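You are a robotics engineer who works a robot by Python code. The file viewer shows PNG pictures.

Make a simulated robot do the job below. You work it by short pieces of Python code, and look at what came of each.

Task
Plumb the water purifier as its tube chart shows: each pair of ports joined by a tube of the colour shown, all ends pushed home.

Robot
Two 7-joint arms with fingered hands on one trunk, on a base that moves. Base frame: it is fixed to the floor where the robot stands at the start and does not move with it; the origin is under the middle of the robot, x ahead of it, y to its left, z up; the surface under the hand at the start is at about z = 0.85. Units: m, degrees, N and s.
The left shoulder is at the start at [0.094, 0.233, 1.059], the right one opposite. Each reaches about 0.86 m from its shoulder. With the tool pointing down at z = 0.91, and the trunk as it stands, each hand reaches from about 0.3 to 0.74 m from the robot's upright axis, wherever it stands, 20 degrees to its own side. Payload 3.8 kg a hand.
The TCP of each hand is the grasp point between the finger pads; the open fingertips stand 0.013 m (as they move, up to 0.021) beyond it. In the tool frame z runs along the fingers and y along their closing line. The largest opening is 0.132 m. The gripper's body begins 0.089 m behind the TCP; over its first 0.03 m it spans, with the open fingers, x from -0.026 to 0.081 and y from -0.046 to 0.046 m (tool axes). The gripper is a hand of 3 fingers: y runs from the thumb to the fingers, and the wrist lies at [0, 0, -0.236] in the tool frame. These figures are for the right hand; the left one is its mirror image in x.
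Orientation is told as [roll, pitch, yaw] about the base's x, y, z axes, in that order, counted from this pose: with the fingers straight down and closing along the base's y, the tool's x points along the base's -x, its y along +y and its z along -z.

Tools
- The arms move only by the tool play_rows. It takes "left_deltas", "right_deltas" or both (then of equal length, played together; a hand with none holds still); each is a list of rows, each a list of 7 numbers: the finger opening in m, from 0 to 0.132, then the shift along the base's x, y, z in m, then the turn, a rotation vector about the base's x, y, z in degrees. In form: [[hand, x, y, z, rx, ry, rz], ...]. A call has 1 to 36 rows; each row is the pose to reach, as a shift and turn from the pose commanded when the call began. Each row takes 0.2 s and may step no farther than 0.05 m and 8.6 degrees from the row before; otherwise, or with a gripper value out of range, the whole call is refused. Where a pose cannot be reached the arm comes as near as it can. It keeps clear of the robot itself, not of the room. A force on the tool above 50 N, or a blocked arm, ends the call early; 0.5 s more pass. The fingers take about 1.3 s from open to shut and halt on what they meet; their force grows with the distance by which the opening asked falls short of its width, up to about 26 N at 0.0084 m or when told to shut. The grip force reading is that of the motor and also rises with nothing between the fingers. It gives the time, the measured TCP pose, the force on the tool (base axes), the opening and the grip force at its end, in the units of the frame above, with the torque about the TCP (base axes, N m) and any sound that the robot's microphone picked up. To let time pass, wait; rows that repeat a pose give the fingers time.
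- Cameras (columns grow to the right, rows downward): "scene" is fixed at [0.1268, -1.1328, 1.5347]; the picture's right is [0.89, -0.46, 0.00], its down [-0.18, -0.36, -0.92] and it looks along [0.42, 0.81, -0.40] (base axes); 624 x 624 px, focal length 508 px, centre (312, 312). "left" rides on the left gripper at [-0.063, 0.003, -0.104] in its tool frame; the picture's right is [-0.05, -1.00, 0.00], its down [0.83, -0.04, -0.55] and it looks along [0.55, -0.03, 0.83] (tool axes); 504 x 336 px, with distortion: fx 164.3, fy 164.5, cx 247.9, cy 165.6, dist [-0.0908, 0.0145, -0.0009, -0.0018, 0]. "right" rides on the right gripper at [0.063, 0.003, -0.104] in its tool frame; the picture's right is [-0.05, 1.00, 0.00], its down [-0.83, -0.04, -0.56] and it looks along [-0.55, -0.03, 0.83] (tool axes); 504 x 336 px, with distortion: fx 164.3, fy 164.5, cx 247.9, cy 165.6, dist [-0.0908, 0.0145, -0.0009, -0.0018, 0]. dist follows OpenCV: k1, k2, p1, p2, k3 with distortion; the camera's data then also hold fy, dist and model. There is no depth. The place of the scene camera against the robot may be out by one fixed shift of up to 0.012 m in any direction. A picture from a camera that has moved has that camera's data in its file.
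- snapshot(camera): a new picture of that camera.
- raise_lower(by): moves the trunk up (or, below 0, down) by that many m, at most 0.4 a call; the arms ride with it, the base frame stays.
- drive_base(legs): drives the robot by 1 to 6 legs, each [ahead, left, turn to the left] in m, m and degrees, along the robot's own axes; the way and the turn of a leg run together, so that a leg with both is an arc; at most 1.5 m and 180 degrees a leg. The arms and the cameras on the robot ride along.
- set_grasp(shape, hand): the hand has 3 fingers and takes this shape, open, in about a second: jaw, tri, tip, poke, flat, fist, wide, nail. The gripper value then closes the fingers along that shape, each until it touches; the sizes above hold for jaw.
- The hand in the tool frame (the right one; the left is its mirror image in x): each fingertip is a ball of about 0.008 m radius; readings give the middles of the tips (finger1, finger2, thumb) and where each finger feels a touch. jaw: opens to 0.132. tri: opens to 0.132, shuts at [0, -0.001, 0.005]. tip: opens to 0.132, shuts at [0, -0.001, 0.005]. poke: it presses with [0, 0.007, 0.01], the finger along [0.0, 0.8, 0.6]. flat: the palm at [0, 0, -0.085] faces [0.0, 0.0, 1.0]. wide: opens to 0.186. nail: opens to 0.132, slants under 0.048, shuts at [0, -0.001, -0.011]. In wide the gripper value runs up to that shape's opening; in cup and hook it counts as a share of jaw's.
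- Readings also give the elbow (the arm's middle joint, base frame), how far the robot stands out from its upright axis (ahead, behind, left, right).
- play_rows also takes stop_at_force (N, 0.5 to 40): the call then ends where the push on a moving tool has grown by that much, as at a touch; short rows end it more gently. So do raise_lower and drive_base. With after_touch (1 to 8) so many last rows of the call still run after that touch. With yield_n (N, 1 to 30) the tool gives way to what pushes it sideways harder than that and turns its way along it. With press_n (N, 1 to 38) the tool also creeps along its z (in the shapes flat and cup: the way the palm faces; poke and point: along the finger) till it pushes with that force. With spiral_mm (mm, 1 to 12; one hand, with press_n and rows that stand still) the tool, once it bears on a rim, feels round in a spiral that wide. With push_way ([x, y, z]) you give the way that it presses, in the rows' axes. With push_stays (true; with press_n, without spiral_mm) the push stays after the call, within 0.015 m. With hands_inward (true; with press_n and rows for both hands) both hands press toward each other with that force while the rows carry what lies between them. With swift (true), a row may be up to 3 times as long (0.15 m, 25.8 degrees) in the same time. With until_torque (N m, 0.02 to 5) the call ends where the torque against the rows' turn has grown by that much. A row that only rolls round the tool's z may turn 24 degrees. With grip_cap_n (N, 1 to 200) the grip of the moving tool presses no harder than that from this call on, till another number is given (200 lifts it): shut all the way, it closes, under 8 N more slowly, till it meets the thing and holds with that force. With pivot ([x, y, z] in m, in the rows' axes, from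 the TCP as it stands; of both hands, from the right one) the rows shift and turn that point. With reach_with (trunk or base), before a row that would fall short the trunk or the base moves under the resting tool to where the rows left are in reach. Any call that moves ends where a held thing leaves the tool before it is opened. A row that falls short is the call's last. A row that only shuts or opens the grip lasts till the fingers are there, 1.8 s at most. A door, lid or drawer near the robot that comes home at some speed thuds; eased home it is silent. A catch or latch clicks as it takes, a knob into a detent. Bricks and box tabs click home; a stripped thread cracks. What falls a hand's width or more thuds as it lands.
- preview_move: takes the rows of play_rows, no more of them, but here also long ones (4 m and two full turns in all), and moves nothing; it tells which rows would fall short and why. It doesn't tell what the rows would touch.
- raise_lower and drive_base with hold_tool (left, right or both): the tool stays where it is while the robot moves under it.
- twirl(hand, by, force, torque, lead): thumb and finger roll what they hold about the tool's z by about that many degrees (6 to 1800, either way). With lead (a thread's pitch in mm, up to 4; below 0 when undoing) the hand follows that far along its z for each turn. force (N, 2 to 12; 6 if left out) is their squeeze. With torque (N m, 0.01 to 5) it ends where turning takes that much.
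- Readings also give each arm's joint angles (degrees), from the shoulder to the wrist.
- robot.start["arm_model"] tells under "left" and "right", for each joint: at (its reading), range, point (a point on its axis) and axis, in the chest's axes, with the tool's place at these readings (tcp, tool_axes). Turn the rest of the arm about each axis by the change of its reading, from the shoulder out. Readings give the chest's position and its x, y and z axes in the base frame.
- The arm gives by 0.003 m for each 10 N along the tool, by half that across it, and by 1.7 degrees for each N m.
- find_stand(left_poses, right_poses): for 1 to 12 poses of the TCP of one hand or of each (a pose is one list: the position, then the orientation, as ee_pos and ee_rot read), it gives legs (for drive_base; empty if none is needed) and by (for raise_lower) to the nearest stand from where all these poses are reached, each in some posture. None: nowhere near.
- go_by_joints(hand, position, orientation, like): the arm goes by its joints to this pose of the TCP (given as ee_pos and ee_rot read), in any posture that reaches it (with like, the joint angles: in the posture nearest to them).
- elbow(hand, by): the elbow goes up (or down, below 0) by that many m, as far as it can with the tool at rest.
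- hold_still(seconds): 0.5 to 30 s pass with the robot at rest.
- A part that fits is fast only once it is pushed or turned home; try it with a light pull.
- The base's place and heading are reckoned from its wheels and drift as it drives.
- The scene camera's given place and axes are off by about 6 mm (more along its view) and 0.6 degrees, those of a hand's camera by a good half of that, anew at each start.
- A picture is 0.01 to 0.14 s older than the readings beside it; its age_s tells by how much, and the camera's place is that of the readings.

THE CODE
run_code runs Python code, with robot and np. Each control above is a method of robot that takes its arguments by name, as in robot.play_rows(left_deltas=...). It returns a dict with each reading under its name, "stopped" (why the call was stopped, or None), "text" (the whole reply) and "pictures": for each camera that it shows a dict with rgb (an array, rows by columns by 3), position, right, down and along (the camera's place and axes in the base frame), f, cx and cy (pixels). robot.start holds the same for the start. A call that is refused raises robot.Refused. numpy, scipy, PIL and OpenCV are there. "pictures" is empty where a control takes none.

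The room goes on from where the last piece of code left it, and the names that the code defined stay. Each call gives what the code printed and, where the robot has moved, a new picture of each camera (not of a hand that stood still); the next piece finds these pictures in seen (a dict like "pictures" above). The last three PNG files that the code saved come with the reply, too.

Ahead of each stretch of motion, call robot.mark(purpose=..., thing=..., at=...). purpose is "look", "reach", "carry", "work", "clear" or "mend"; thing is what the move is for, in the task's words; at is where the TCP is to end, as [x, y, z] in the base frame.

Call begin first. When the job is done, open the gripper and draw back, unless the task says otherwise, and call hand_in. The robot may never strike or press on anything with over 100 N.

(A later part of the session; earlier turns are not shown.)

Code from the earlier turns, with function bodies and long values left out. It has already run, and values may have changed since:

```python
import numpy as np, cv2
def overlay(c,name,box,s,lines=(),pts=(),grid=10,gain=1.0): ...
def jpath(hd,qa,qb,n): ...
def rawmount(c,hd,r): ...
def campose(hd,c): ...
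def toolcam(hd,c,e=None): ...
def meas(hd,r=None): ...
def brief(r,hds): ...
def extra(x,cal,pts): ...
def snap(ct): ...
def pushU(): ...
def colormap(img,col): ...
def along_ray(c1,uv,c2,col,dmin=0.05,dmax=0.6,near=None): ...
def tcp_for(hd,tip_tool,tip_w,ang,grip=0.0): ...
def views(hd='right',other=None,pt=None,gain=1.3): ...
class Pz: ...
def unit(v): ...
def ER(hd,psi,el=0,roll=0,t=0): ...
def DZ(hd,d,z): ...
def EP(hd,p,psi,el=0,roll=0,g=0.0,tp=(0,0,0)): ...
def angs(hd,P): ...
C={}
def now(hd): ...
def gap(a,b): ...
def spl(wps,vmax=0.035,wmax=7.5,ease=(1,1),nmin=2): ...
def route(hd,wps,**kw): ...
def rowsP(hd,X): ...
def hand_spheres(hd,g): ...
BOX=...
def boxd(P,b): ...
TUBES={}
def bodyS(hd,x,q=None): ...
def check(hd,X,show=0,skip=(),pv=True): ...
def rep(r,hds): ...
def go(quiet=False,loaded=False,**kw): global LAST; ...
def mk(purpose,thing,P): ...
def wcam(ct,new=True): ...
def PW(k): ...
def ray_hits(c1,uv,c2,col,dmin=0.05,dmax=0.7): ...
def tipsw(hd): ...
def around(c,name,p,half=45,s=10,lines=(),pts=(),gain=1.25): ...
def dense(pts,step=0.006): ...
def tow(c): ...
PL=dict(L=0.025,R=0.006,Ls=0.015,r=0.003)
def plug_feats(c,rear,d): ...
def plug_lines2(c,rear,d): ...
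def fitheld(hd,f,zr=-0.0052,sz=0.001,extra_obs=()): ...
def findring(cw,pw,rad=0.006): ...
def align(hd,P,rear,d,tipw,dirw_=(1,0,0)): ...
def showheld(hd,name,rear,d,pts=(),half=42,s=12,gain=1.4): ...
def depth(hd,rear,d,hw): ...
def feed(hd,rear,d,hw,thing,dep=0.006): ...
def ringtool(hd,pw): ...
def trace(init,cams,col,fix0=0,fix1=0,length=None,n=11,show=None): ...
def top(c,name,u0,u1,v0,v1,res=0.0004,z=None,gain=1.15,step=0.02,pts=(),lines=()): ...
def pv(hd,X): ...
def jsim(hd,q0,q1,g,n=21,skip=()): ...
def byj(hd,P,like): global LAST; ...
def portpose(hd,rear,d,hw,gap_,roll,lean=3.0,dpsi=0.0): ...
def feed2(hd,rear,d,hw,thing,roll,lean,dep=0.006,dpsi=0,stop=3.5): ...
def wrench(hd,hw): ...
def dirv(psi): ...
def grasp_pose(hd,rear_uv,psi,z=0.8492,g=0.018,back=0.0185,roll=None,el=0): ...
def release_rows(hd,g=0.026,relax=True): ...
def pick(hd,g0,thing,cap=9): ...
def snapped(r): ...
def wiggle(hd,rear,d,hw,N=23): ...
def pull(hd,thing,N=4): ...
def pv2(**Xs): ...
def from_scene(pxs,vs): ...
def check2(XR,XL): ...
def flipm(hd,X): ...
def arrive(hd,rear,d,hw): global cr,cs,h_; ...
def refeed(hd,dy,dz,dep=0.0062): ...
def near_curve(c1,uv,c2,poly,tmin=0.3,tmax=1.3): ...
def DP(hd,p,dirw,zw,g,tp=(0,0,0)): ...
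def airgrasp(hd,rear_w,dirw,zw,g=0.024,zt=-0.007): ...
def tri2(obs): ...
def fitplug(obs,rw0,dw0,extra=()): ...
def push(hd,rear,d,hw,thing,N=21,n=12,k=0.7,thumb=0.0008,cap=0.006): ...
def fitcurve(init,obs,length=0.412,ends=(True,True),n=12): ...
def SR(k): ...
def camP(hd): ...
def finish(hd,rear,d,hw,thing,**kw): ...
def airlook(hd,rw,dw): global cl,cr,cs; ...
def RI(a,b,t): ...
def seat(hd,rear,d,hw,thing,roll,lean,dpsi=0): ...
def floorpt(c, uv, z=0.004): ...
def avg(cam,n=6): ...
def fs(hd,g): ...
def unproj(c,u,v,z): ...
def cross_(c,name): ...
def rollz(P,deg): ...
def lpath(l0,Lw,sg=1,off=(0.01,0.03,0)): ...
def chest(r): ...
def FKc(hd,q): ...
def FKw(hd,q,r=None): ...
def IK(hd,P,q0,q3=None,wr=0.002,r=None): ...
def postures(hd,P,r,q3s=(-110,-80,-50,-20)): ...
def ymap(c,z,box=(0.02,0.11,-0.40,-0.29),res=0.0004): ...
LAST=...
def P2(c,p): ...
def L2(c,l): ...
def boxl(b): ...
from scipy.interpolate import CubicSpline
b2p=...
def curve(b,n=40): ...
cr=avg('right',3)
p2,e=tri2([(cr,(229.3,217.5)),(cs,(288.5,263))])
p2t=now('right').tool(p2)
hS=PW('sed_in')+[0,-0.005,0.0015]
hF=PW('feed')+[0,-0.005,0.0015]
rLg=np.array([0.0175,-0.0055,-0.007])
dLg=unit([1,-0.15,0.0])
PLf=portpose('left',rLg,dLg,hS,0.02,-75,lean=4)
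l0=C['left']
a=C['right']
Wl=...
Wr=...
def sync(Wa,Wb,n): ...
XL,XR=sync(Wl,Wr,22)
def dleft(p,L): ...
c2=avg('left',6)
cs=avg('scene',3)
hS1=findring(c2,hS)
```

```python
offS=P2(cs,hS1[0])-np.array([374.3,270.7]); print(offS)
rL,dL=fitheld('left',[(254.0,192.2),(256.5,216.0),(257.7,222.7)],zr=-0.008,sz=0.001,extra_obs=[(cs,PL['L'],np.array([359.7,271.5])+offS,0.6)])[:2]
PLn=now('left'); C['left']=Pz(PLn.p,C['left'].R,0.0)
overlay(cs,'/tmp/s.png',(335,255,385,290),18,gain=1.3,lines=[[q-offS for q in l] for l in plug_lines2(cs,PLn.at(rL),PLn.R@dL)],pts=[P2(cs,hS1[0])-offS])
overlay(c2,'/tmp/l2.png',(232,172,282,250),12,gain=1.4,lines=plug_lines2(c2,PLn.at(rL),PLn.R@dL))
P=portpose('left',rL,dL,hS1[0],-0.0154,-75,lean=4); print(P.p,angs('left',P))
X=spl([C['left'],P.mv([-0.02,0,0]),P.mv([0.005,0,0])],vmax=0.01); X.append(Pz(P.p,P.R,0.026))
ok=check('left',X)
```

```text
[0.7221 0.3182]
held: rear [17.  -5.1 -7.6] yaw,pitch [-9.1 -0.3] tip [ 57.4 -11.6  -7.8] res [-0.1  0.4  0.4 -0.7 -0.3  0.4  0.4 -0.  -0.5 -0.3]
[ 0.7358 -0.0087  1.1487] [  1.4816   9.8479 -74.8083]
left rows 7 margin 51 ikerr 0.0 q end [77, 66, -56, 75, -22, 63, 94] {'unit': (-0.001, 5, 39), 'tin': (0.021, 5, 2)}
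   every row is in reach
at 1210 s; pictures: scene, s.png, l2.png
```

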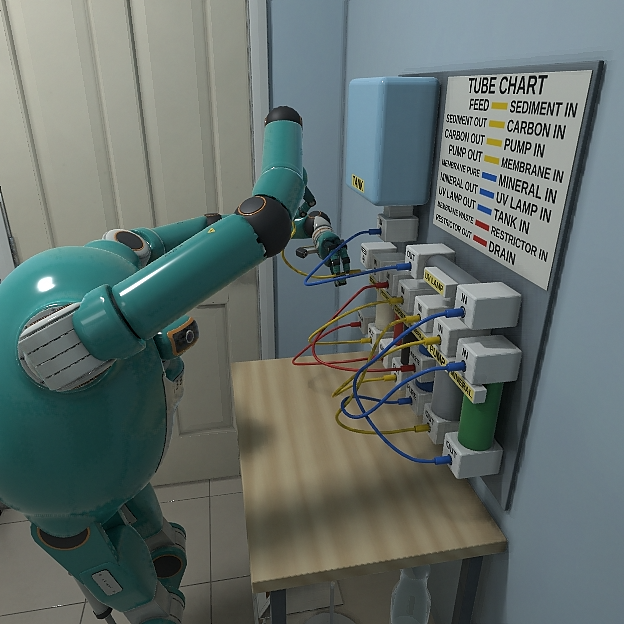

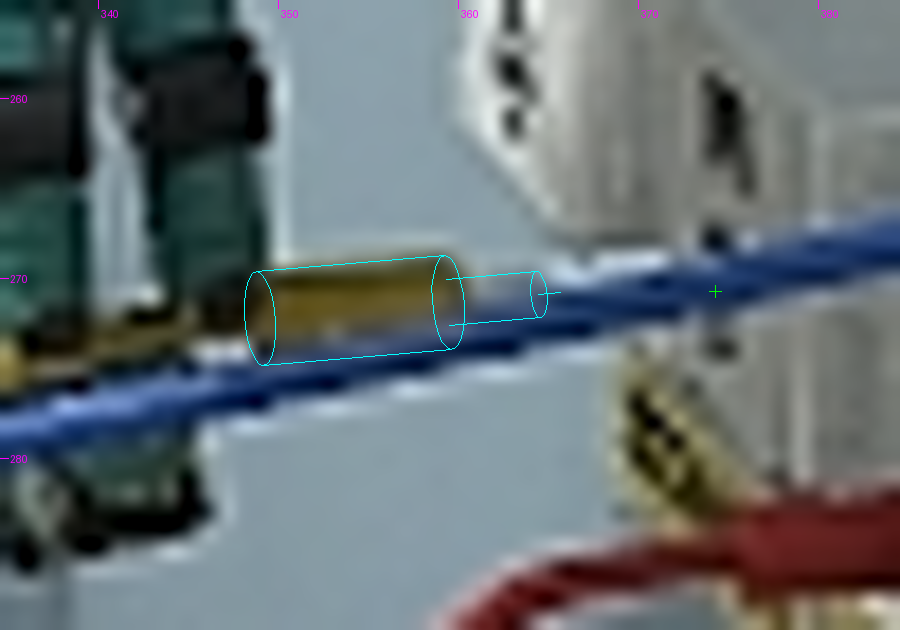

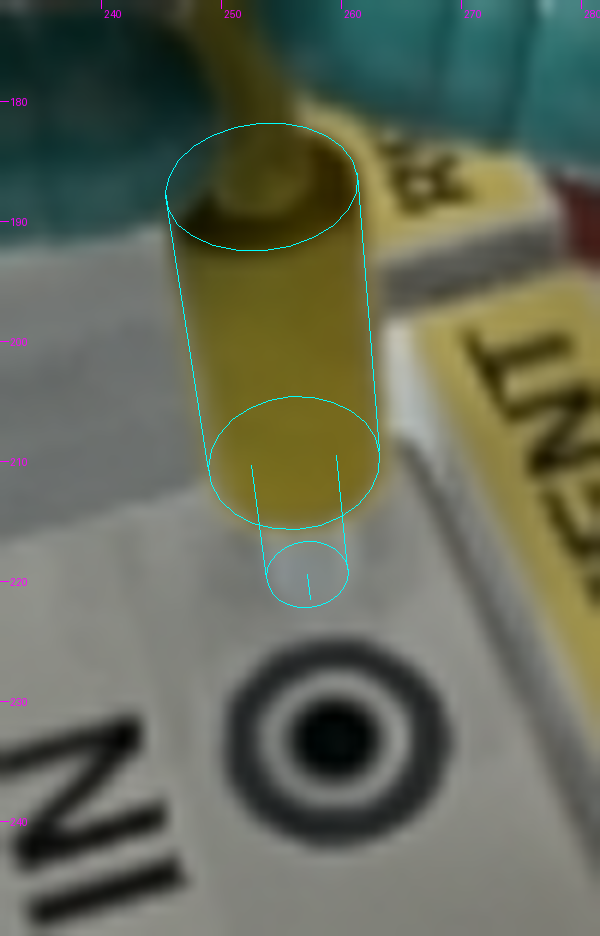

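```python
for rl,ln in ((-75,7),(-68,5),(-65,6),(-60,5)):
    P=portpose('left',rL,dL,hS1[0],-0.0154,rl,lean=ln)
    X=spl([C['left'],P.mv([-0.02,0,0]),P.mv([0.005,0,0])],vmax=0.01); X.append(Pz(P.p,P.R,0.026))
    print(rl,ln,end=' '); check('left',X,pv=False)
```

```text
-75 7 left rows 7 margin 56 ikerr 0.0 q end [76, 68, -56, 79, -23, 58, 95] {'unit': (0.005, 5, 39), 'tin': (0.021, 5, 2)}
-68 5 left rows 7 margin 51 ikerr 0.0 q end [82, 67, -60, 77, -28, 63, 98] {'unit': (0.005, 5, 39), 'tin': (0.021, 5, 3)}
-65 6 left rows 7 margin 53 ikerr 0.0 q end [84, 68, -62, 78, -30, 62, 101] {'unit': (0.01, 5, 39), 'tin': (0.021, 5, 3)}
-60 5 left rows 7 margin 50 ikerr 0.0 q end [88, 68, -65, 77, -33, 64, 103] {'unit': (0.014, 5, 27), 'tin': (0.021, 5, 3), 'B2': (0.028, 2, 15)}
at 1210 s; pictures: none, as the robot has not moved
```

```python
P=portpose('left',rL,dL,hS1[0],0.005,-62,lean=4.5); check2([C['right']],[P])
ok=seat('left',rL,dL,hS1[0],'yellow tube: SEDIMENT IN',-62,4.5); print(ok)
```

```text
arm gap min 0.077 at 0
tip-hole [-20.8   0.2   0.9]
left t 1211.6 p [ 0.7249 -0.0093  1.147 ] ang [ -0.4  10.1 -61.4] err [-1.6 -0.7  1.2] F [-0.7  0.1  0.3] Fm  w 0.0002 gf 4.0 q [82, 68, -58, 80, -36, 65, 105]
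   tips [[-0.0121, 0.007, -0.0099], [0.0123, 0.0059, -0.0099], [-0.0002, -0.012, -0.0102]] touch None
  >> stops so far: 1
depth [ 4.4 -0.7  1.3]
side shift [0.  2.5 0.4]
left t 1214.2 p [ 0.7384 -0.0071  1.1475] ang [ -0.8  10.3 -61.5] err [11.9 -0.9  1.3] F [-18.7   0.6   1.1] Fm [-14.5   0.4   0.7] w 0.0002 gf 8.6 q [84, 65, -58, 74, -36, 68, 103]
   tips [[-0.0125, 0.0057, -0.0096], [0.0123, 0.0059, -0.0099], [-0.0006, -0.0111, -0.0117]] touch [None, [0.015, 0.0021, -0.0096], None]
  >> heard: snap / stops so far: 1
depth [18.   1.1  1.8]
F [-14.5   0.4   0.7] M at hole [ 0.043 -0.041 -0.01 ]
left t 1215.4 p [ 0.7342 -0.0064  1.1458] ang [ -0.3  10.4 -61.4] err [-0.1  0.6 -1.7] F [ 7.7 -0.7  0.5] Fm [4.2 0.  0.2] w 0.0002 gf 8.9 q [83, 67, -58, 77, -36, 66, 104]
   tips [[-0.0125, 0.0061, -0.0114], [0.0123, 0.0059, -0.0099], [-0.0006, -0.0111, -0.0117]] touch None
  >> stops so far: 1
pull moved mm -4.2
SNAP True
True
at 1215 s; pictures: scene, left, a.png, b.png
```

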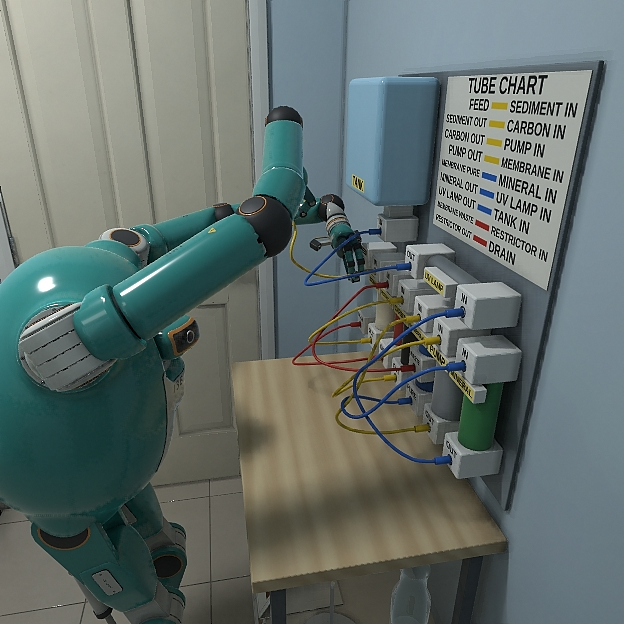

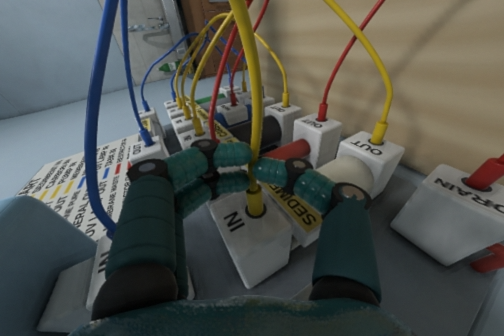

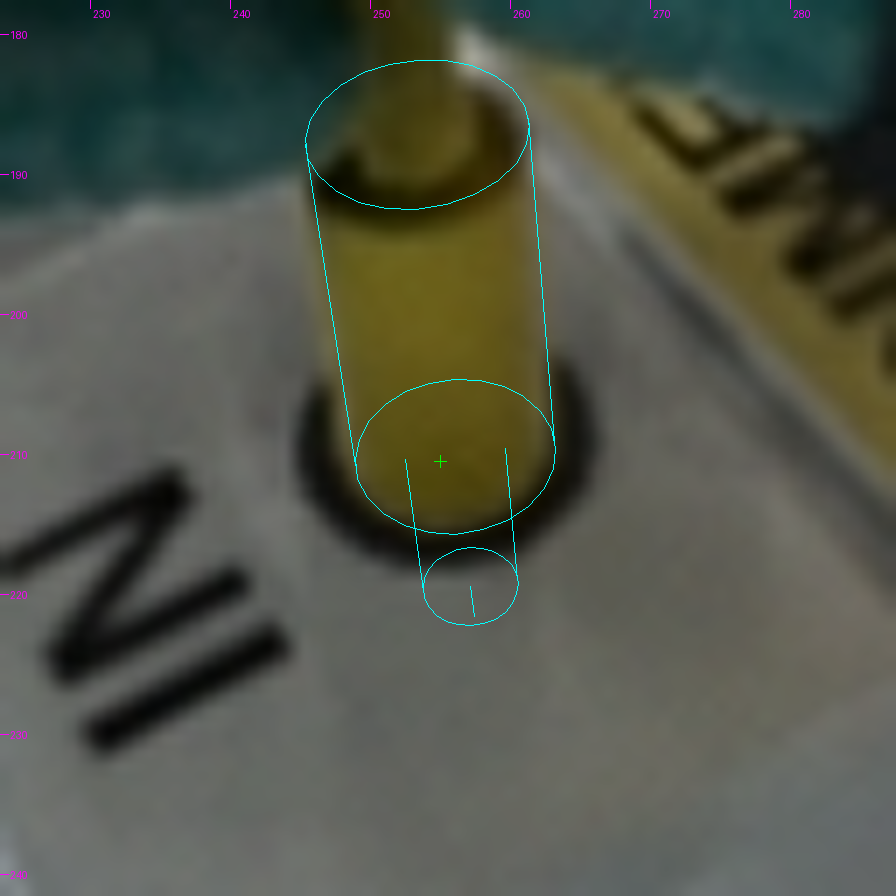

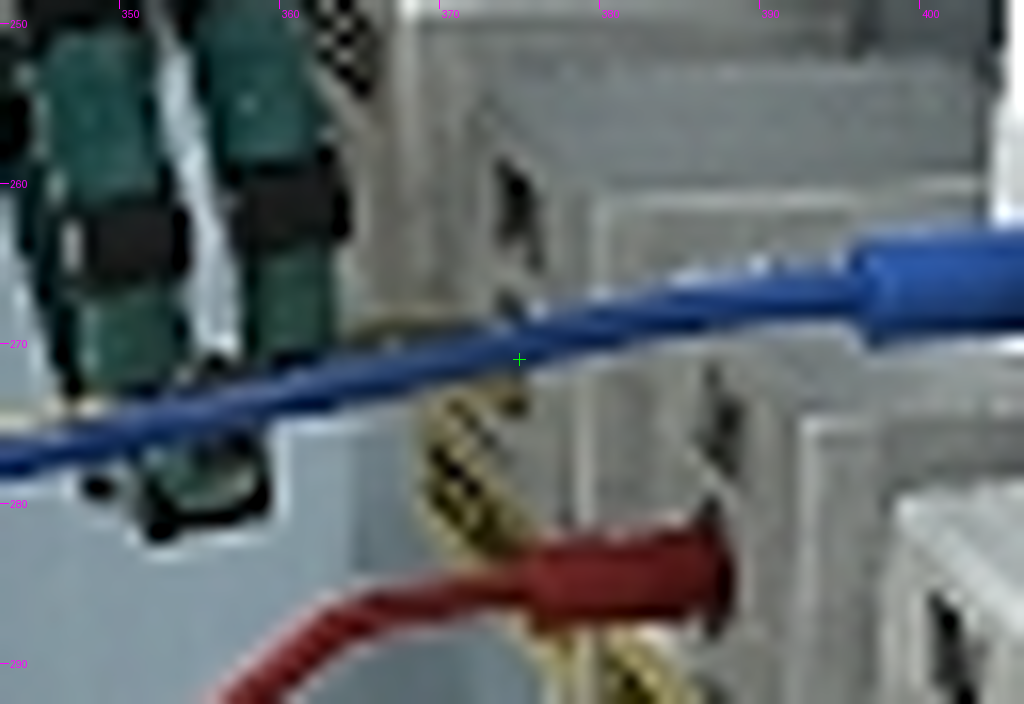

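```python
XA=release_rows('left'); a=XA[-1]
A1=a.mv(-a.R[:,2]*0.035+[-0.010,0,0])
A2=EP('left',[0.705,0.11,1.18],6,2,-72,0.026)
Lw=EP('left',[0.645,0.21,1.215],28,-15,-78,0.026)
XL=spl([a,A1,A2,Lw],vmax=0.022,wmax=6,ease=(3,3))
C['right']=Pz(now('right').p,C['right'].R,0.0); r0=C['right']
Rp=EP('right',[0.598,0.058,1.218],50,15,12,0)
XR=spl([r0,Rp],vmax=0.012,wmax=6,ease=(3,3))
k=len(XL)-4; XR=[r0]*k+XR; XL=XL+[XL[-1]]*(len(XR)-len(XL))
print(len(XL)); check('left',XA+XL); check('right',XR); check2(XR,XL); flipm('left',XL); flipm('right',XR)
def dleft(p,L):
    pts=[(L.at([-0.063,0,-0.104]),0.028),(L.at([0,0,-0.12]),0.046),(L.at([0,0,-0.18]),0.04),(L.at([0,0.06,-0.04]),0.022),(L.at([0,0.05,-0.08]),0.022),(L.at([0,-0.06,-0.04]),0.012),(L.at([0,0.025,-0.01]),0.022),(L.at([0,-0.025,-0.01]),0.01)]
    return min(np.linalg.norm(p-q)-r_ for q,r_ in pts)
print('plug2 clear',[round(float(min(dleft(x.at(p2t*f),y) for f in (0.6,1,1.25))),3) for x,y in zip(XR,XL)])
print(Rp.at(p2t))
rwg=Rp.at(p2t*0.88); dg=unit(Rp.R@unit([-0.88,-0.25,0.42])); gg=airgrasp('left',rwg,dg,[0.45,-0.85,-0.2]); print(gg.p,angs('left',gg)); check2([Rp],[gg]); check('left',spl([Lw,gg]),pv=False)
```

```text
20
left rows 22 margin 39 ikerr 0.0 q end [65, 107, -60, 90, 6, 63, 106] {'unit': (0.016, 1, 39), 'tin': (0.027, 1, 0)}
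   every row is in reach
right rows 20 margin 23 ikerr 0.0 q end [125, 13, -61, 53, 110, -92, -68] {}
   every row is in reach
arm gap min 0.077 at 3
flip margin 5 at 13
flip margin 89 at 0
plug2 clear [0.088, 0.076, 0.064, 0.06, 0.06, 0.055, 0.052, 0.046, 0.041, 0.041, 0.04, 0.02, 0.014, 0.006, 0.011, 0.024, 0.039, 0.056, 0.068, 0.073]
[0.6891 0.1357 1.2078]
[0.6686 0.1092 1.2114] [ 40.7919 -12.5814 -75.5292]
arm gap min 0.046 at 0
left rows 5 margin 30 ikerr 0.0 q end [59, 107, -45, 114, -8, 28, 124] {}
at 1215 s; pictures: scene
```

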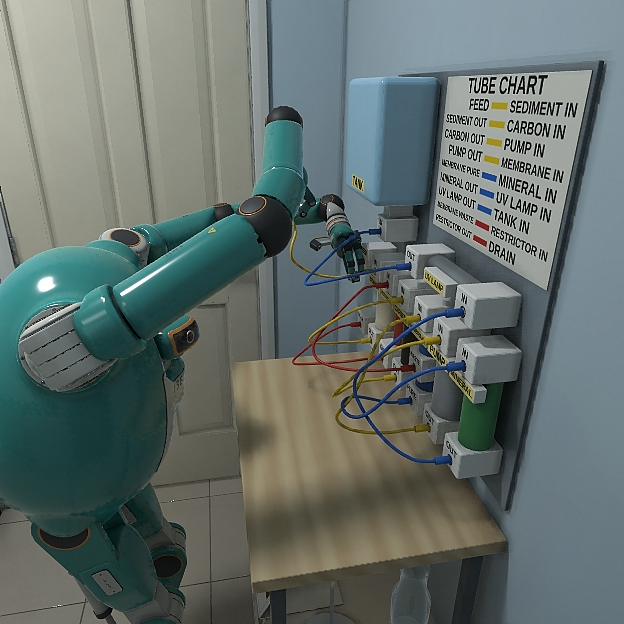

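```python
for (wz,wv,rl,ps) in ((1.165,0.19,-95,22),(1.15,0.185,-100,18)):
    A2=EP('left',[0.705,0.10,1.165],6,2,-78,0.026)
    Lw=EP('left',[0.66,wv,wz],ps,-15,rl,0.026)
    XL=spl([a,A1,A2,Lw],vmax=0.022,wmax=6,ease=(3,3))
    Rp=EP('right',[0.598,0.048,1.205],46,8,10,0)
    XR=spl([r0,EP('right',[0.595,0.052,1.25],70,22,0,0),Rp],vmax=0.012,wmax=6,ease=(3,3))
    k=len(XL)-3; XR=[r0]*k+XR; XL=XL+[XL[-1]]*(len(XR)-len(XL))
    print(len(XL)); check('left',XA+XL,pv=False); check('right',XR,pv=False); check2(XR,XL); flipm('left',XL)
    print('plug2 clear',[round(float(min(dleft(x.at(p2t*f),y) for f in (0.6,1,1.25))),3) for x,y in zip(XR,XL)])
    rwg=Rp.at(p2t*0.88); dg=unit(Rp.R@unit([-0.88,-0.25,0.42])); gg=airgrasp('left',rwg,dg,[0.5,-0.85,0.1]); print(gg.p,angs('left',gg)); check2([Rp],[gg]); X_=XL+spl([Lw,gg]); check('left',X_,pv=False); flipm('left',X_)
```

```text
20
left rows 22 margin 45 ikerr 0.0 q end [45, 97, -49, 90, 23, 63, 85] {'unit': (0.016, 1, 39), 'tin': (0.027, 1, 0)}
right rows 20 margin 18 ikerr 0.0 q end [127, 10, -65, 46, 112, -97, -67] {}
arm gap min 0.081 at 3
flip margin 13 at 11
plug2 clear [0.088, 0.074, 0.067, 0.068, 0.072, 0.075, 0.079, 0.077, 0.076, 0.064, 0.056, 0.052, 0.049, 0.051, 0.052, 0.049, 0.05, 0.057, 0.065, 0.069]
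[0.6722 0.0927 1.1906] [ 35.5018 -19.1436 -93.8484]
arm gap min 0.056 at 0
left rows 25 margin 28 ikerr 0.0 q end [42, 100, -40, 116, 41, 27, 73] {'unit': (0.022, 0, 39), 'tin': (0.029, 0, 0)}
flip margin 9 at 23
21
left rows 23 margin 44 ikerr 0.0 q end [42, 92, -48, 87, 23, 68, 83] {'unit': (0.016, 1, 39), 'tin': (0.027, 1, 0)}
right rows 21 margin 18 ikerr 0.0 q end [127, 10, -65, 46, 112, -97, -67] {}
arm gap min 0.08 at 3
flip margin 17 at 12
plug2 clear [0.088, 0.076, 0.067, 0.067, 0.073, 0.074, 0.079, 0.083, 0.082, 0.081, 0.075, 0.071, 0.067, 0.064, 0.063, 0.064, 0.059, 0.056, 0.058, 0.063, 0.065]
[0.6722 0.0927 1.1906] [ 35.5018 -19.1436 -93.8484]
arm gap min 0.056 at 0
left rows 26 margin 28 ikerr 0.0 q end [41, 100, -39, 116, 40, 27, 74] {'unit': (0.021, 0, 39), 'tin': (0.029, 0, 0)}
flip margin 9 at 25
at 1215 s; pictures: none, as the robot has not moved
```

```python
A2=EP('left',[0.705,0.10,1.165],6,2,-78,0.026)
Lw=EP('left',[0.665,0.185,1.16],15,-12,-96,0.026)
XL=spl([a,A1,A2,Lw],vmax=0.022,wmax=6,ease=(3,3))
Rp=EP('right',[0.608,0.052,1.197],35,13,10,0)
XR=spl([r0,EP('right',[0.598,0.054,1.245],65,24,0,0),Rp],vmax=0.012,wmax=6.5,ease=(3,3))
k=len(XL)-4; XR=[r0]*k+XR; XL=XL+[XL[-1]]*(len(XR)-len(XL))
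print(len(XL)); ok1=check('left',XA+XL); ok2=check('right',XR); check2(XR,XL); fm=flipm('left',XL)
cl_=[round(float(min(dleft(x.at(p2t*f),y) for f in (0.6,1,1.25))),3) for x,y in zip(XR,XL)]; print('plug2 clear',cl_)
rwg=Rp.at(p2t*0.88); dg=unit(Rp.R@unit([-0.88,-0.25,0.42])); gg=airgrasp('left',rwg,dg,[0.35,-0.9,0.1]); print(gg.p,angs('left',gg),Rp.at(p2t*1.25)); check2([Rp],[gg]); X_=XL+spl([Lw,gg]); check('left',X_,pv=False); fm2=flipm('left',X_)
if ok1 and ok2 and fm>10 and fm2>10 and min(cl_)>0.025:
    mk('clear','yellow tube: SEDIMENT IN',A1)
    r=go(left=XA+[XA[-1]],loaded=True)
    mk('reach','yellow tube: other end',Lw)
    r=go(left=XL,right=XR,loaded=True)
```

```text
20
left rows 22 margin 43 ikerr 0.0 q end [49, 90, -50, 81, 16, 72, 88] {'unit': (0.016, 1, 39), 'tin': (0.027, 1, 0)}
   every row is in reach
right rows 20 margin 25 ikerr 0.0 q end [125, 14, -65, 57, 107, -90, -51] {}
   every row is in reach
arm gap min 0.08 at 3
flip margin 19 at 11
plug2 clear [0.088, 0.075, 0.067, 0.067, 0.073, 0.074, 0.079, 0.082, 0.075, 0.06, 0.053, 0.053, 0.054, 0.059, 0.062, 0.064, 0.07, 0.077, 0.083, 0.087]
[0.6902 0.0823 1.1902] [ 24.7715 -14.2251 -94.8841] [0.7435 0.1146 1.18  ]
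arm gap min 0.056 at 0
left rows 25 margin 41 ikerr 0.0 q end [53, 91, -47, 103, 20, 39, 87] {'unit': (0.022, 0, 39), 'tin': (0.029, 0, 0)}
flip margin 17 at 22
left t 1216.8 p [ 0.7328 -0.006   1.1464] ang [ -0.3  10.3 -61.4] err [-2.6  0.4  0.6] F [-0.1  0.1 -0.3] Fm [-0.1 -0.3 -0.3] w 0.0269 gf 0.0 q [83, 67, -58, 77, -36, 66, 104]
  >> stops so far: 1
left t 1221.1 p [0.6613 0.1855 1.1613] ang [ 14.9 -11.8 -96.1] err [-3.7  0.5  1.3] F [ 0.6 -0.3  1. ] Fm  w 0.0264 gf 0.0 q [42, 89, -40, 82, 12, 71, 91]
right t 1221.1 p [0.6052 0.0518 1.1959] ang [34.8 13.2 10.3] err [-2.8 -0.2 -1.1] F [-0.5  0.4 -1.3] Fm  w 0.0 gf 9.1 q [125, 14, -66, 58, 108, -89, -50]
   tips [[0.0116, 0.0051, -0.0109], [-0.0111, 0.0044, -0.0105], [0.0, -0.0128, -0.0125]] touch None
  >> stops so far: 1
at 1221 s; pictures: scene, right, left
```

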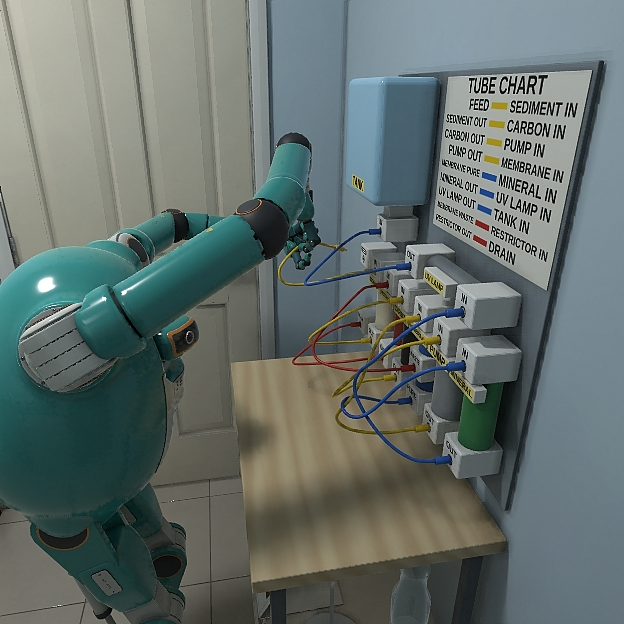

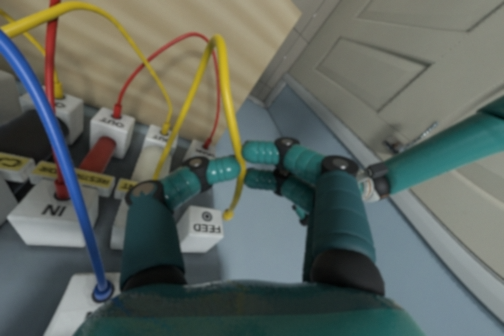

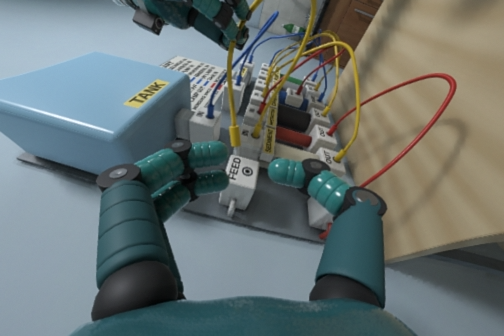

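```python
cl=avg('left',6); cs=avg('scene',4); cr=avg('right',6)
overlay(cl,'/tmp/l.png',(210,100,265,180),11,gain=1.3)
overlay(cs,'/tmp/s.png',(315,232,365,262),18,gain=1.3)
overlay(cr,'/tmp/r.png',(200,190,250,235),16,gain=1.3)
```

```text
at 1221 s; pictures: l.png, s.png, r.png
```

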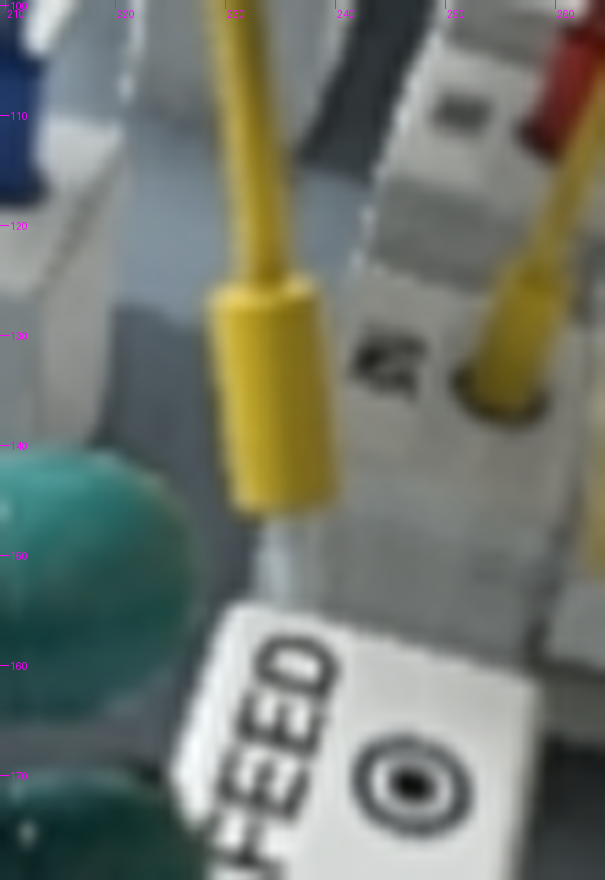

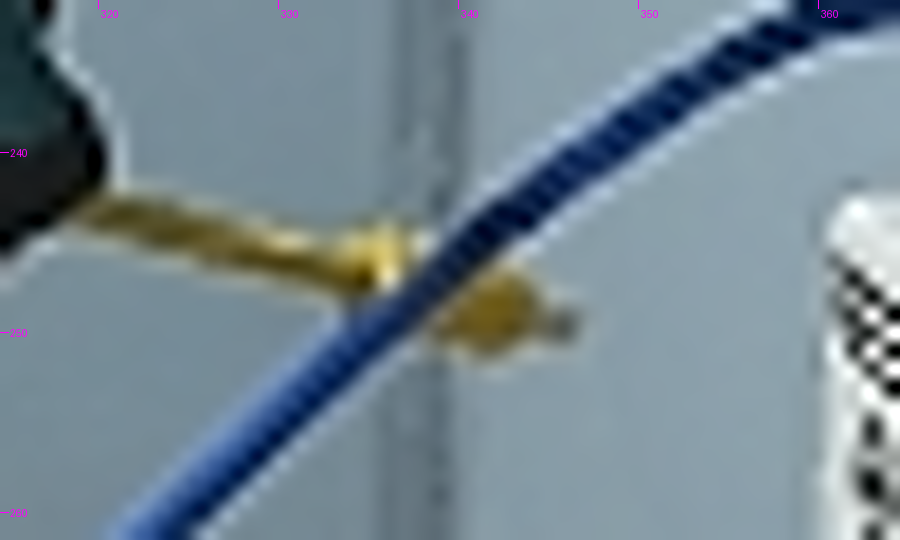

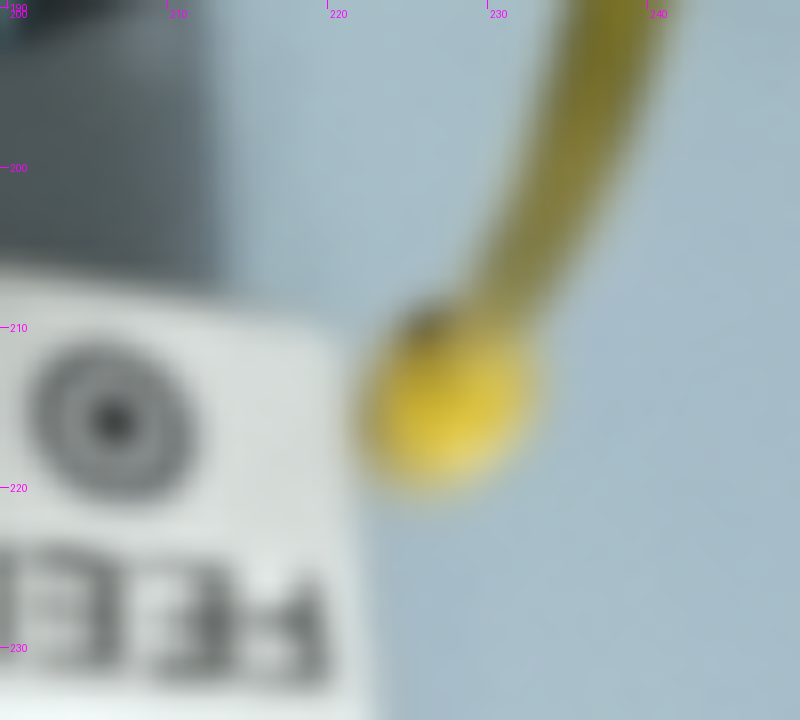

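```python
p0,e=tri2([(cl,(233.4,126.0)),(cr,(228.4,213.8))]); print(p0,e)
out=fitplug([(cl,[(233.5,126.9),(235.4,146.4),None],0.5)],p0,unit([0.85,0.35,-0.3]),
   extra=[(cr,0,(228.4,213.8),0.7),(cr,PL['L'],(226.2,216.3),0.7),(cs,0,np.array([335.3,246.8])+offS,0.7),(cs,PL['L'],np.array([342.2,248.8])+offS,0.7),(cs,0.0409,np.array([346.0,249.7])+offS,0.8)])
rw,dw=out[0],out[1]
dt=unit(rw-now('right').at([-0.03,-0.004,-0.005])); print('chord',dt,np.linalg.norm(rw-now('right').p))
ga=airgrasp('left',rw,unit(dw*0.7+dt*0.3),[0.35,-0.9,0.1]); print(ga.p,angs('left',ga),ga.tool(rw))
C['left']=Pz(now('left').p,C['left'].R,C['left'].g)
pre=ga.mv(-ga.R[:,2]*0.04)
XL=spl([C['left'],pre,ga],vmax=0.02,ease=(2,4)); print(len(XL),check('left',XL)); flipm('left',XL); check2([C['right']]*len(XL),XL)
overlay(cl,'/tmp/l.png',(210,100,265,180),11,gain=1.3,lines=plug_lines2(cl,rw,dw))
```

```text
[0.7023 0.0939 1.1855] [[0.9, -0.2], [0.2, 0.9]]
plug rear [0.7029 0.0937 1.1856] dir [ 0.85  0.4  -0.34] sd [0.6 0.6 0.5 2.4 1.5] res [ 1.4 -0.1  1.9  0.2 -0.3  1.8  0.2  1.9 -1.6 -0.7 -0.7 -1.   0.2 -0.6  0.  -0.   0.  -0.1  0. ]
chord [ 0.8907  0.3697 -0.2644] 0.1067723347824888
[0.69   0.0801 1.192 ] [ 24.5107 -18.5587 -94.5853] [ 0.0185  0.     -0.007 ]
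left rows 8 margin 41 ikerr 0.0 q end [50, 90, -43, 103, 16, 38, 95] {}
   every row is in reach
8 True
flip margin 14 at 3
arm gap min 0.053 at 7
at 1221 s; pictures: scene, l.png
```

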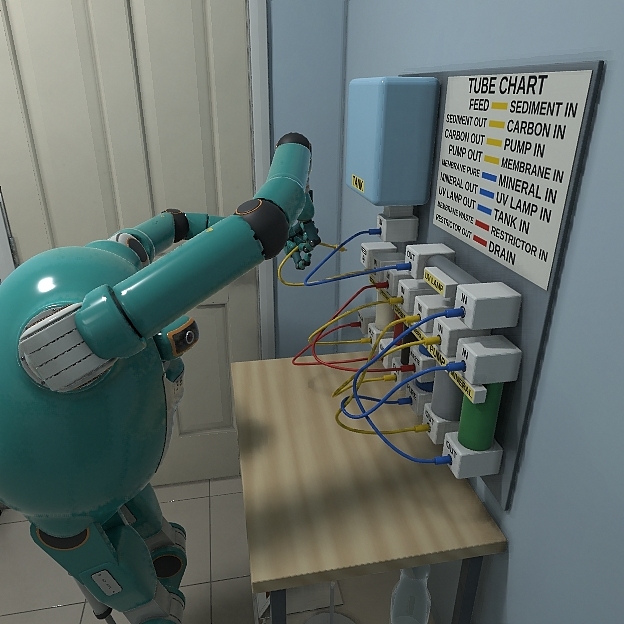

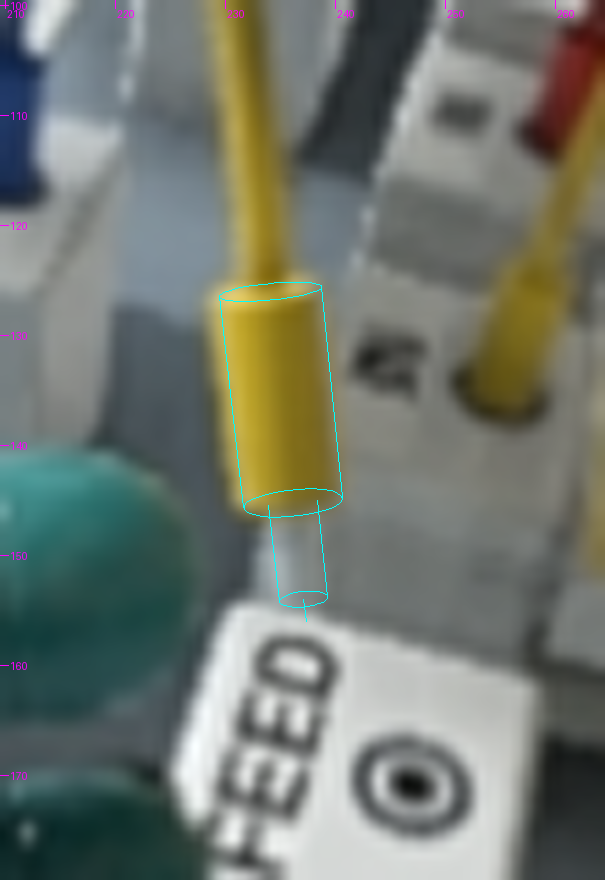

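```python
mk('reach','yellow tube: other end',ga)
r=go(left=XL,loaded=True)
c1=avg('left',5); c2=avg('scene',3); c3=avg('right',5); P=now('left')
overlay(c1,'/tmp/l.png',(200,135,290,235),9,gain=1.3,lines=plug_lines2(c1,rw,dw))
T=np.array(LAST['left_fingertips']); tw=[P.at(t) for t in T]
overlay(c3,'/tmp/r.png',(195,180,270,245),12,gain=1.3,lines=plug_lines2(c3,rw,dw),pts=[P2(c3,p) for p in tw])
overlay(c2,'/tmp/s.png',(310,222,365,272),14,gain=1.3,pts=[P2(c2,p)-offS for p in tw])
print(P.tool(rw))
```

```text
left t 1223.5 p [0.6914 0.0801 1.1892] ang [ 24.5 -18.3 -94.7] err [ 1.4 -0.  -2.8] F [-1.  -0.4  0. ] Fm  w 0.0246 gf 0.0 q [48, 89, -40, 103, 14, 38, 97]
  >> stops so far: 1
[ 0.0164  0.0023 -0.0074]
at 1223 s; pictures: scene, left, l.png, r.png, s.png
```

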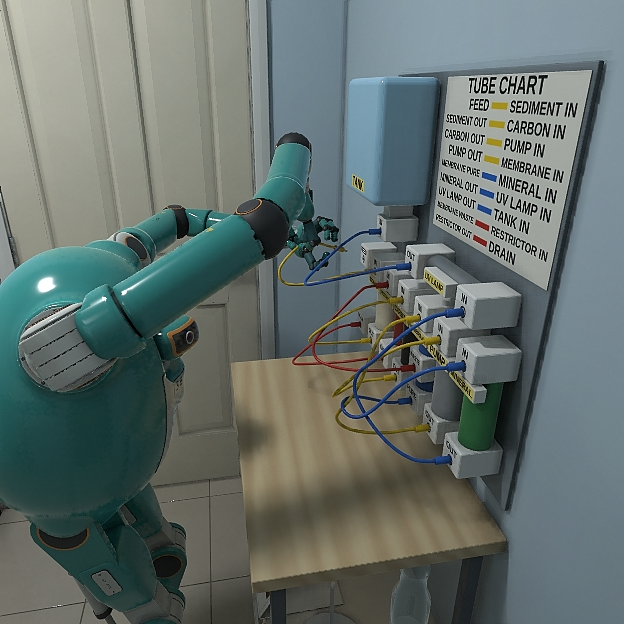

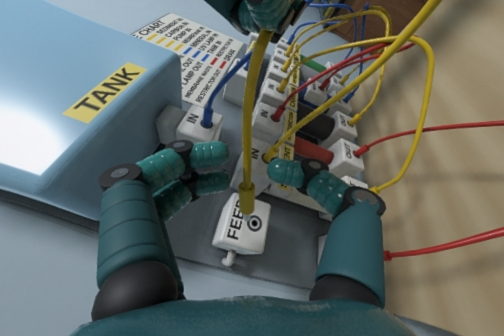

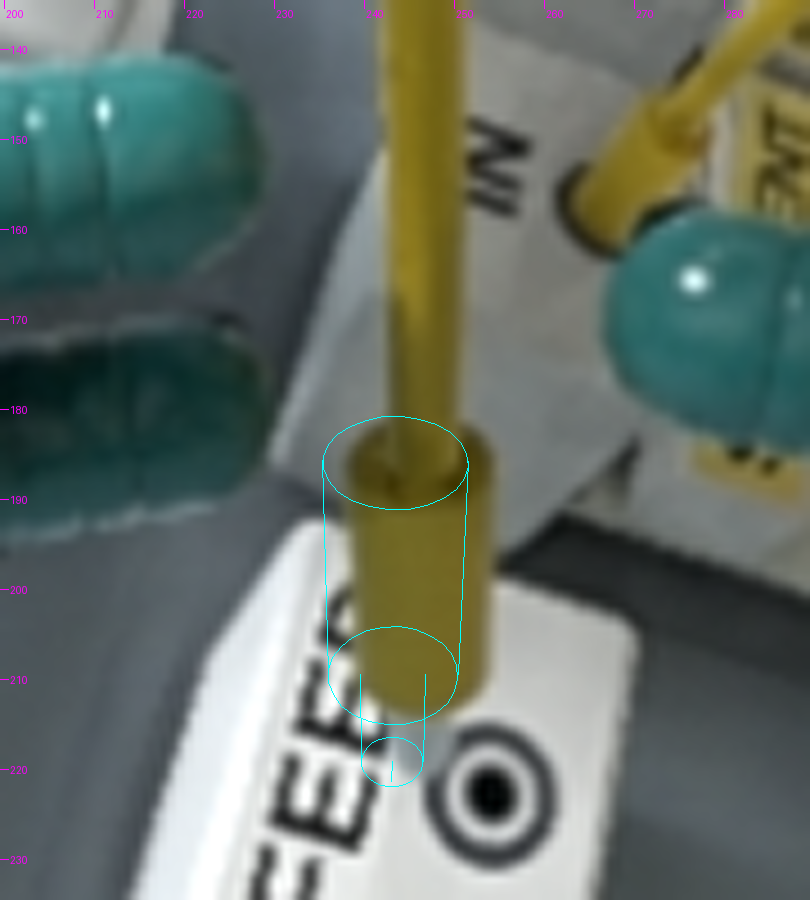

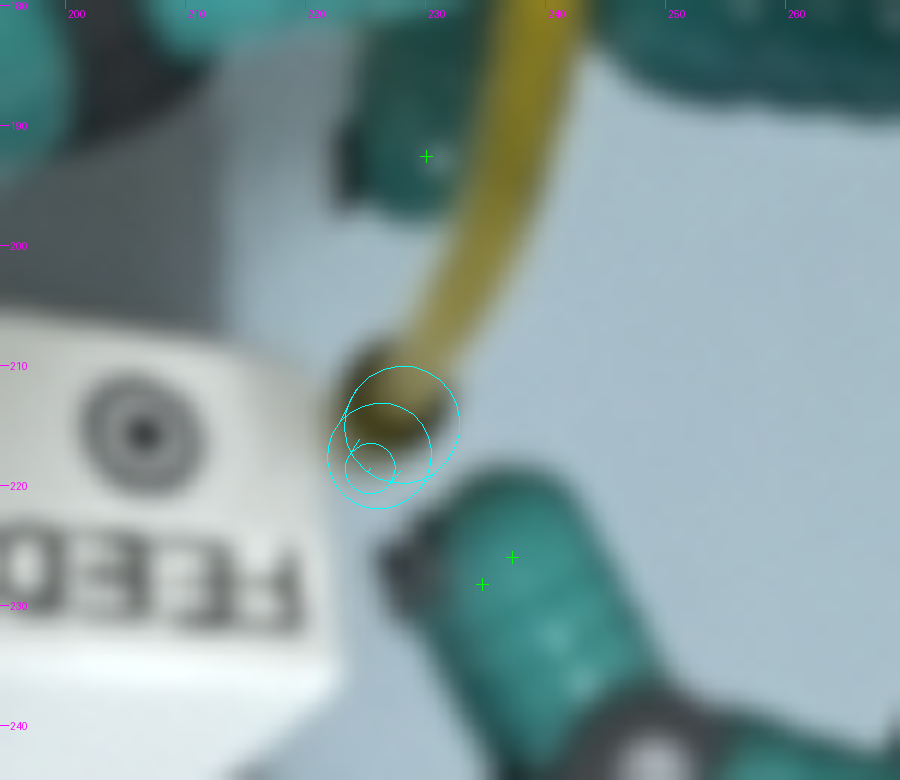

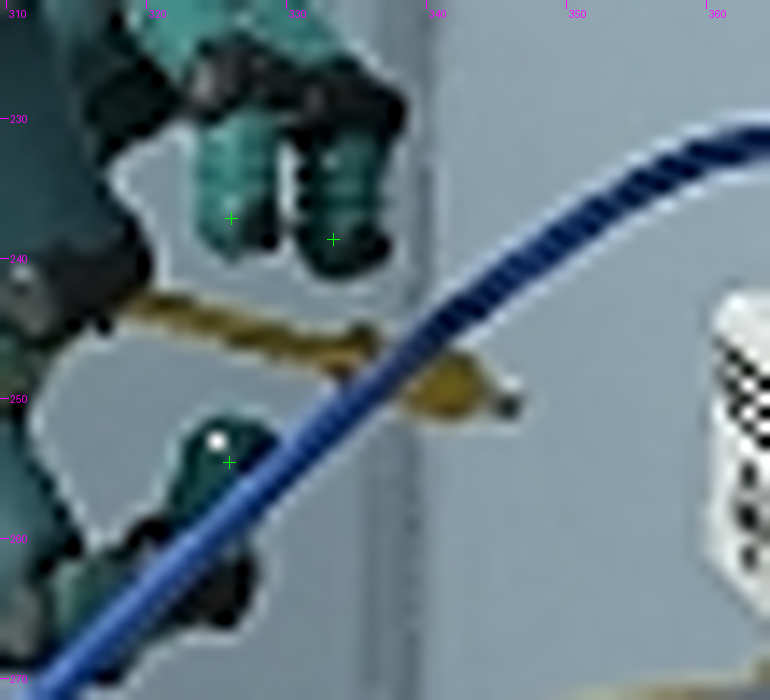

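```python
out=fitplug([(c1,[(246.3,191.0),(246.6,214.6),(246.8,221.5)],0.5)],rw,dw,
   extra=[(c3,0,(227.4,212.8),0.8),(c2,0,np.array([335.0,247.0])+offS,0.7),(c2,PL['L'],np.array([342.0,249.2])+offS,0.7),(c2,0.0409,np.array([345.9,250.4])+offS,0.8)])
rw2,dw2=out[0],out[1]; e=P.tool(rw2)-np.array([0.0183,-0.0015,-0.008]); print(P.tool(rw2),e,P.R.T@dw2)
e=np.clip(e,-0.0022,0.0022)
G=Pz(P.p+P.R@e,C['left'].R,0.024)
G1=Pz(G.p,G.R,0.012); G2=Pz(G.p,G.R,0.0)
r=go(left=[G1,G2,G2,G2,G2,G2,G2,G2],loaded=True,grip_cap_n=9)
c1=avg('left',5); overlay(c1,'/tmp/l.png',(215,140,295,235),9,gain=1.3)
```

```text
plug rear [0.703  0.0927 1.1836] dir [ 0.85  0.38 -0.37] sd [0.8 0.4 0.4 0.9 0.8] res [ 0.1  0.2  0.1 -0.4 -0.1  0.4 -0.2  0.7 -1.   0.3 -0.2  0.2  0.5  0.2  0.  -0.  -0.1  0.   0.1]
[ 0.0167  0.0002 -0.0067] [-0.0016  0.0017  0.0013] [ 0.9985 -0.0545  0.0013]
left t 1225.9 p [0.6913 0.0795 1.1905] ang [ 24.4 -18.4 -94.7] err [ 0.3  0.8 -0.9] F [0.7 0.1 0.6] Fm [0.5 0.4 0.1] w 0.0 gf 9.1 q [48, 89, -40, 103, 13, 38, 97]
   tips [[-0.0124, 0.0073, -0.0099], [0.0128, 0.0059, -0.0093], [-0.0002, -0.0108, -0.0113]] touch None
  >> stops so far: 1
at 1226 s; pictures: scene, left, l.png
```

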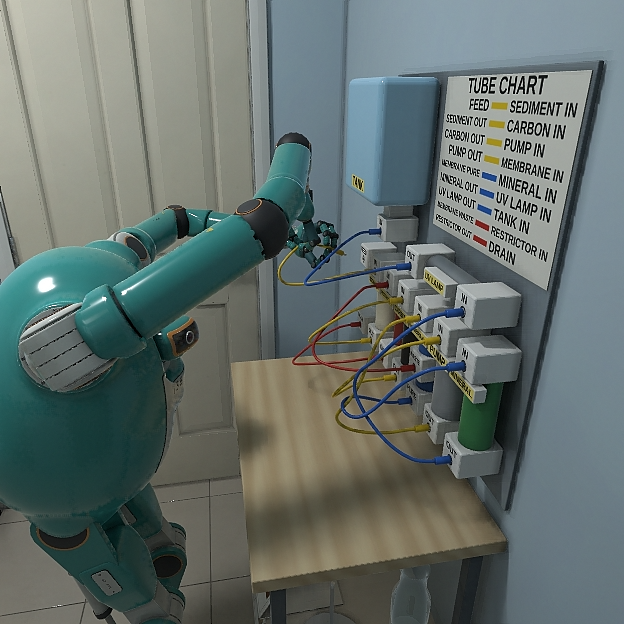

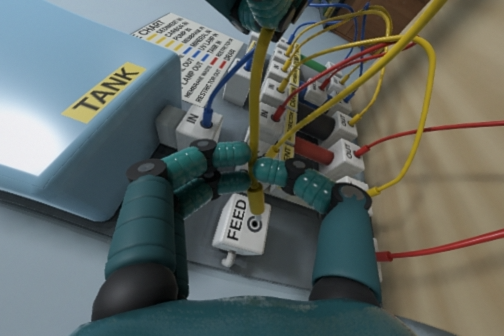

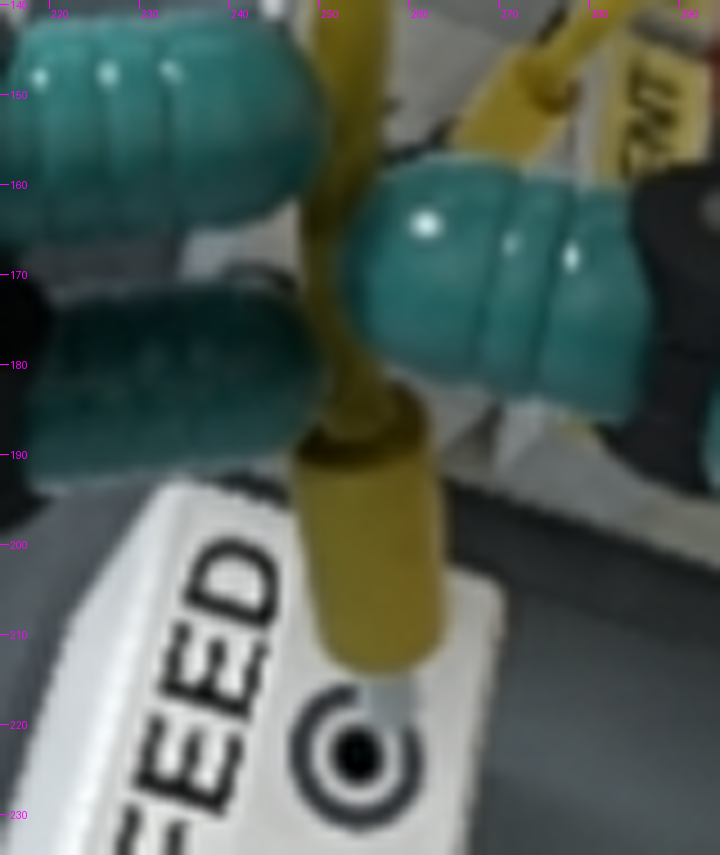

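```python
rL,dL=fitheld('left',[(254.8,191.3),(257.0,214.7),(258.0,221.5)],zr=-0.0075)[:2]
hF1=findring(c1,hF); print(hF1)
C['left']=Pz(now('left').p,C['left'].R,0.0); l0=C['left']
r0=Pz(now('right').p,C['right'].R,0.0); C['right']=r0
O1=Pz(r0.p,r0.R,0.014); O2=Pz(r0.p,r0.R,0.026)
U1=O2.mv(-O2.R[:,2]*0.04); U2=EP('right',[0.55,-0.04,1.275],28,20,14,0.03); U3=EP('right',[0.45,-0.24,1.25],10,22,20,0.04)
XR=[O1,O2,O2]+spl([O2,U1,U2,U3],vmax=0.03,ease=(3,4))
PLf=portpose('left',rL,dL,hF1[0],0.02,-78,lean=4); print(PLf.p,angs('left',PLf))
XL=spl([l0,PLf],vmax=0.008,wmax=4.5,ease=(3,3))
XL=[l0]*7+XL; n=max(len(XL),len(XR)); XL+= [XL[-1]]*(n-len(XL)); XR+=[XR[-1]]*(n-len(XR))
BOX['valve']=([0.785,0.12,1.13],[0.85,0.17,1.19])
ok1=check('left',XL); ok2=check('right',XR); check2(XR,XL); fm=flipm('left',XL); fm2=flipm('right',XR)
print('tip u max',max(x.at(rL+0.0409*dL)[0] for x in XL))
if ok1 and ok2 and fm>10 and fm2>10:
    mk('carry','yellow tube: FEED',PLf)
    r=go(left=XL,right=XR,loaded=True)
    c2=avg('left',6); cs=avg('scene',4)
    hF1=findring(c2,hF); print(hF1)
    overlay(c2,'/tmp/l2.png',(232,172,282,250),12,gain=1.4,pts=[P2(c2,hF1[0])])
    overlay(cs,'/tmp/s.png',(322,240,377,275),18,gain=1.2)
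```

```text
held: rear [15.9 -5.7 -7.5] yaw,pitch [-8.7  0.5] tip [ 56.4 -11.8  -7.2] res [-0.1  0.1  0.3 -0.4 -0.2  0.3 -0.   0. ]
(array([0.7781, 0.0979, 1.1501]), np.float64(0.48064404625925417))
[0.7013 0.0863 1.151 ] [  2.0953   9.319  -77.8671]
left rows 18 margin 41 ikerr 0.0 q end [72, 77, -57, 75, -12, 73, 86] {}
   every row is in reach
right rows 18 margin 13 ikerr 0.0 q end [117, 79, -46, 131, 125, -83, -12] {}
   every row is in reach
arm gap min 0.043 at 1
flip margin 18 at 0
flip margin 27 at 17
tip u max 0.7581428110506809
left t 1231.0 p [0.7025 0.0842 1.1494] ang [  2.2   9.2 -78. ] err [ 1.2 -2.  -1.6] F [0.4 0.2 0.3] Fm  w 0.0 gf 9.4 q [67, 76, -49, 76, -16, 73, 89]
   tips [[-0.0113, 0.0055, -0.0111], [0.0128, 0.0059, -0.0093], [-0.0002, -0.0108, -0.0113]] touch None
right t 1231.0 p [ 0.4503 -0.2393  1.2496] ang [ 9.9 21.9 20.2] err [ 0.3  0.7 -0.4] F [1.1 0.5 0.7] Fm  w 0.0378 gf 0.0 q [117, 78, -45, 131, 125, -83, -12]
  >> stops so far: 1
(array([0.7781, 0.0977, 1.1481]), np.float64(0.6048480448493073))
at 1231 s; pictures: scene, right, left, l2.png, s.png
```

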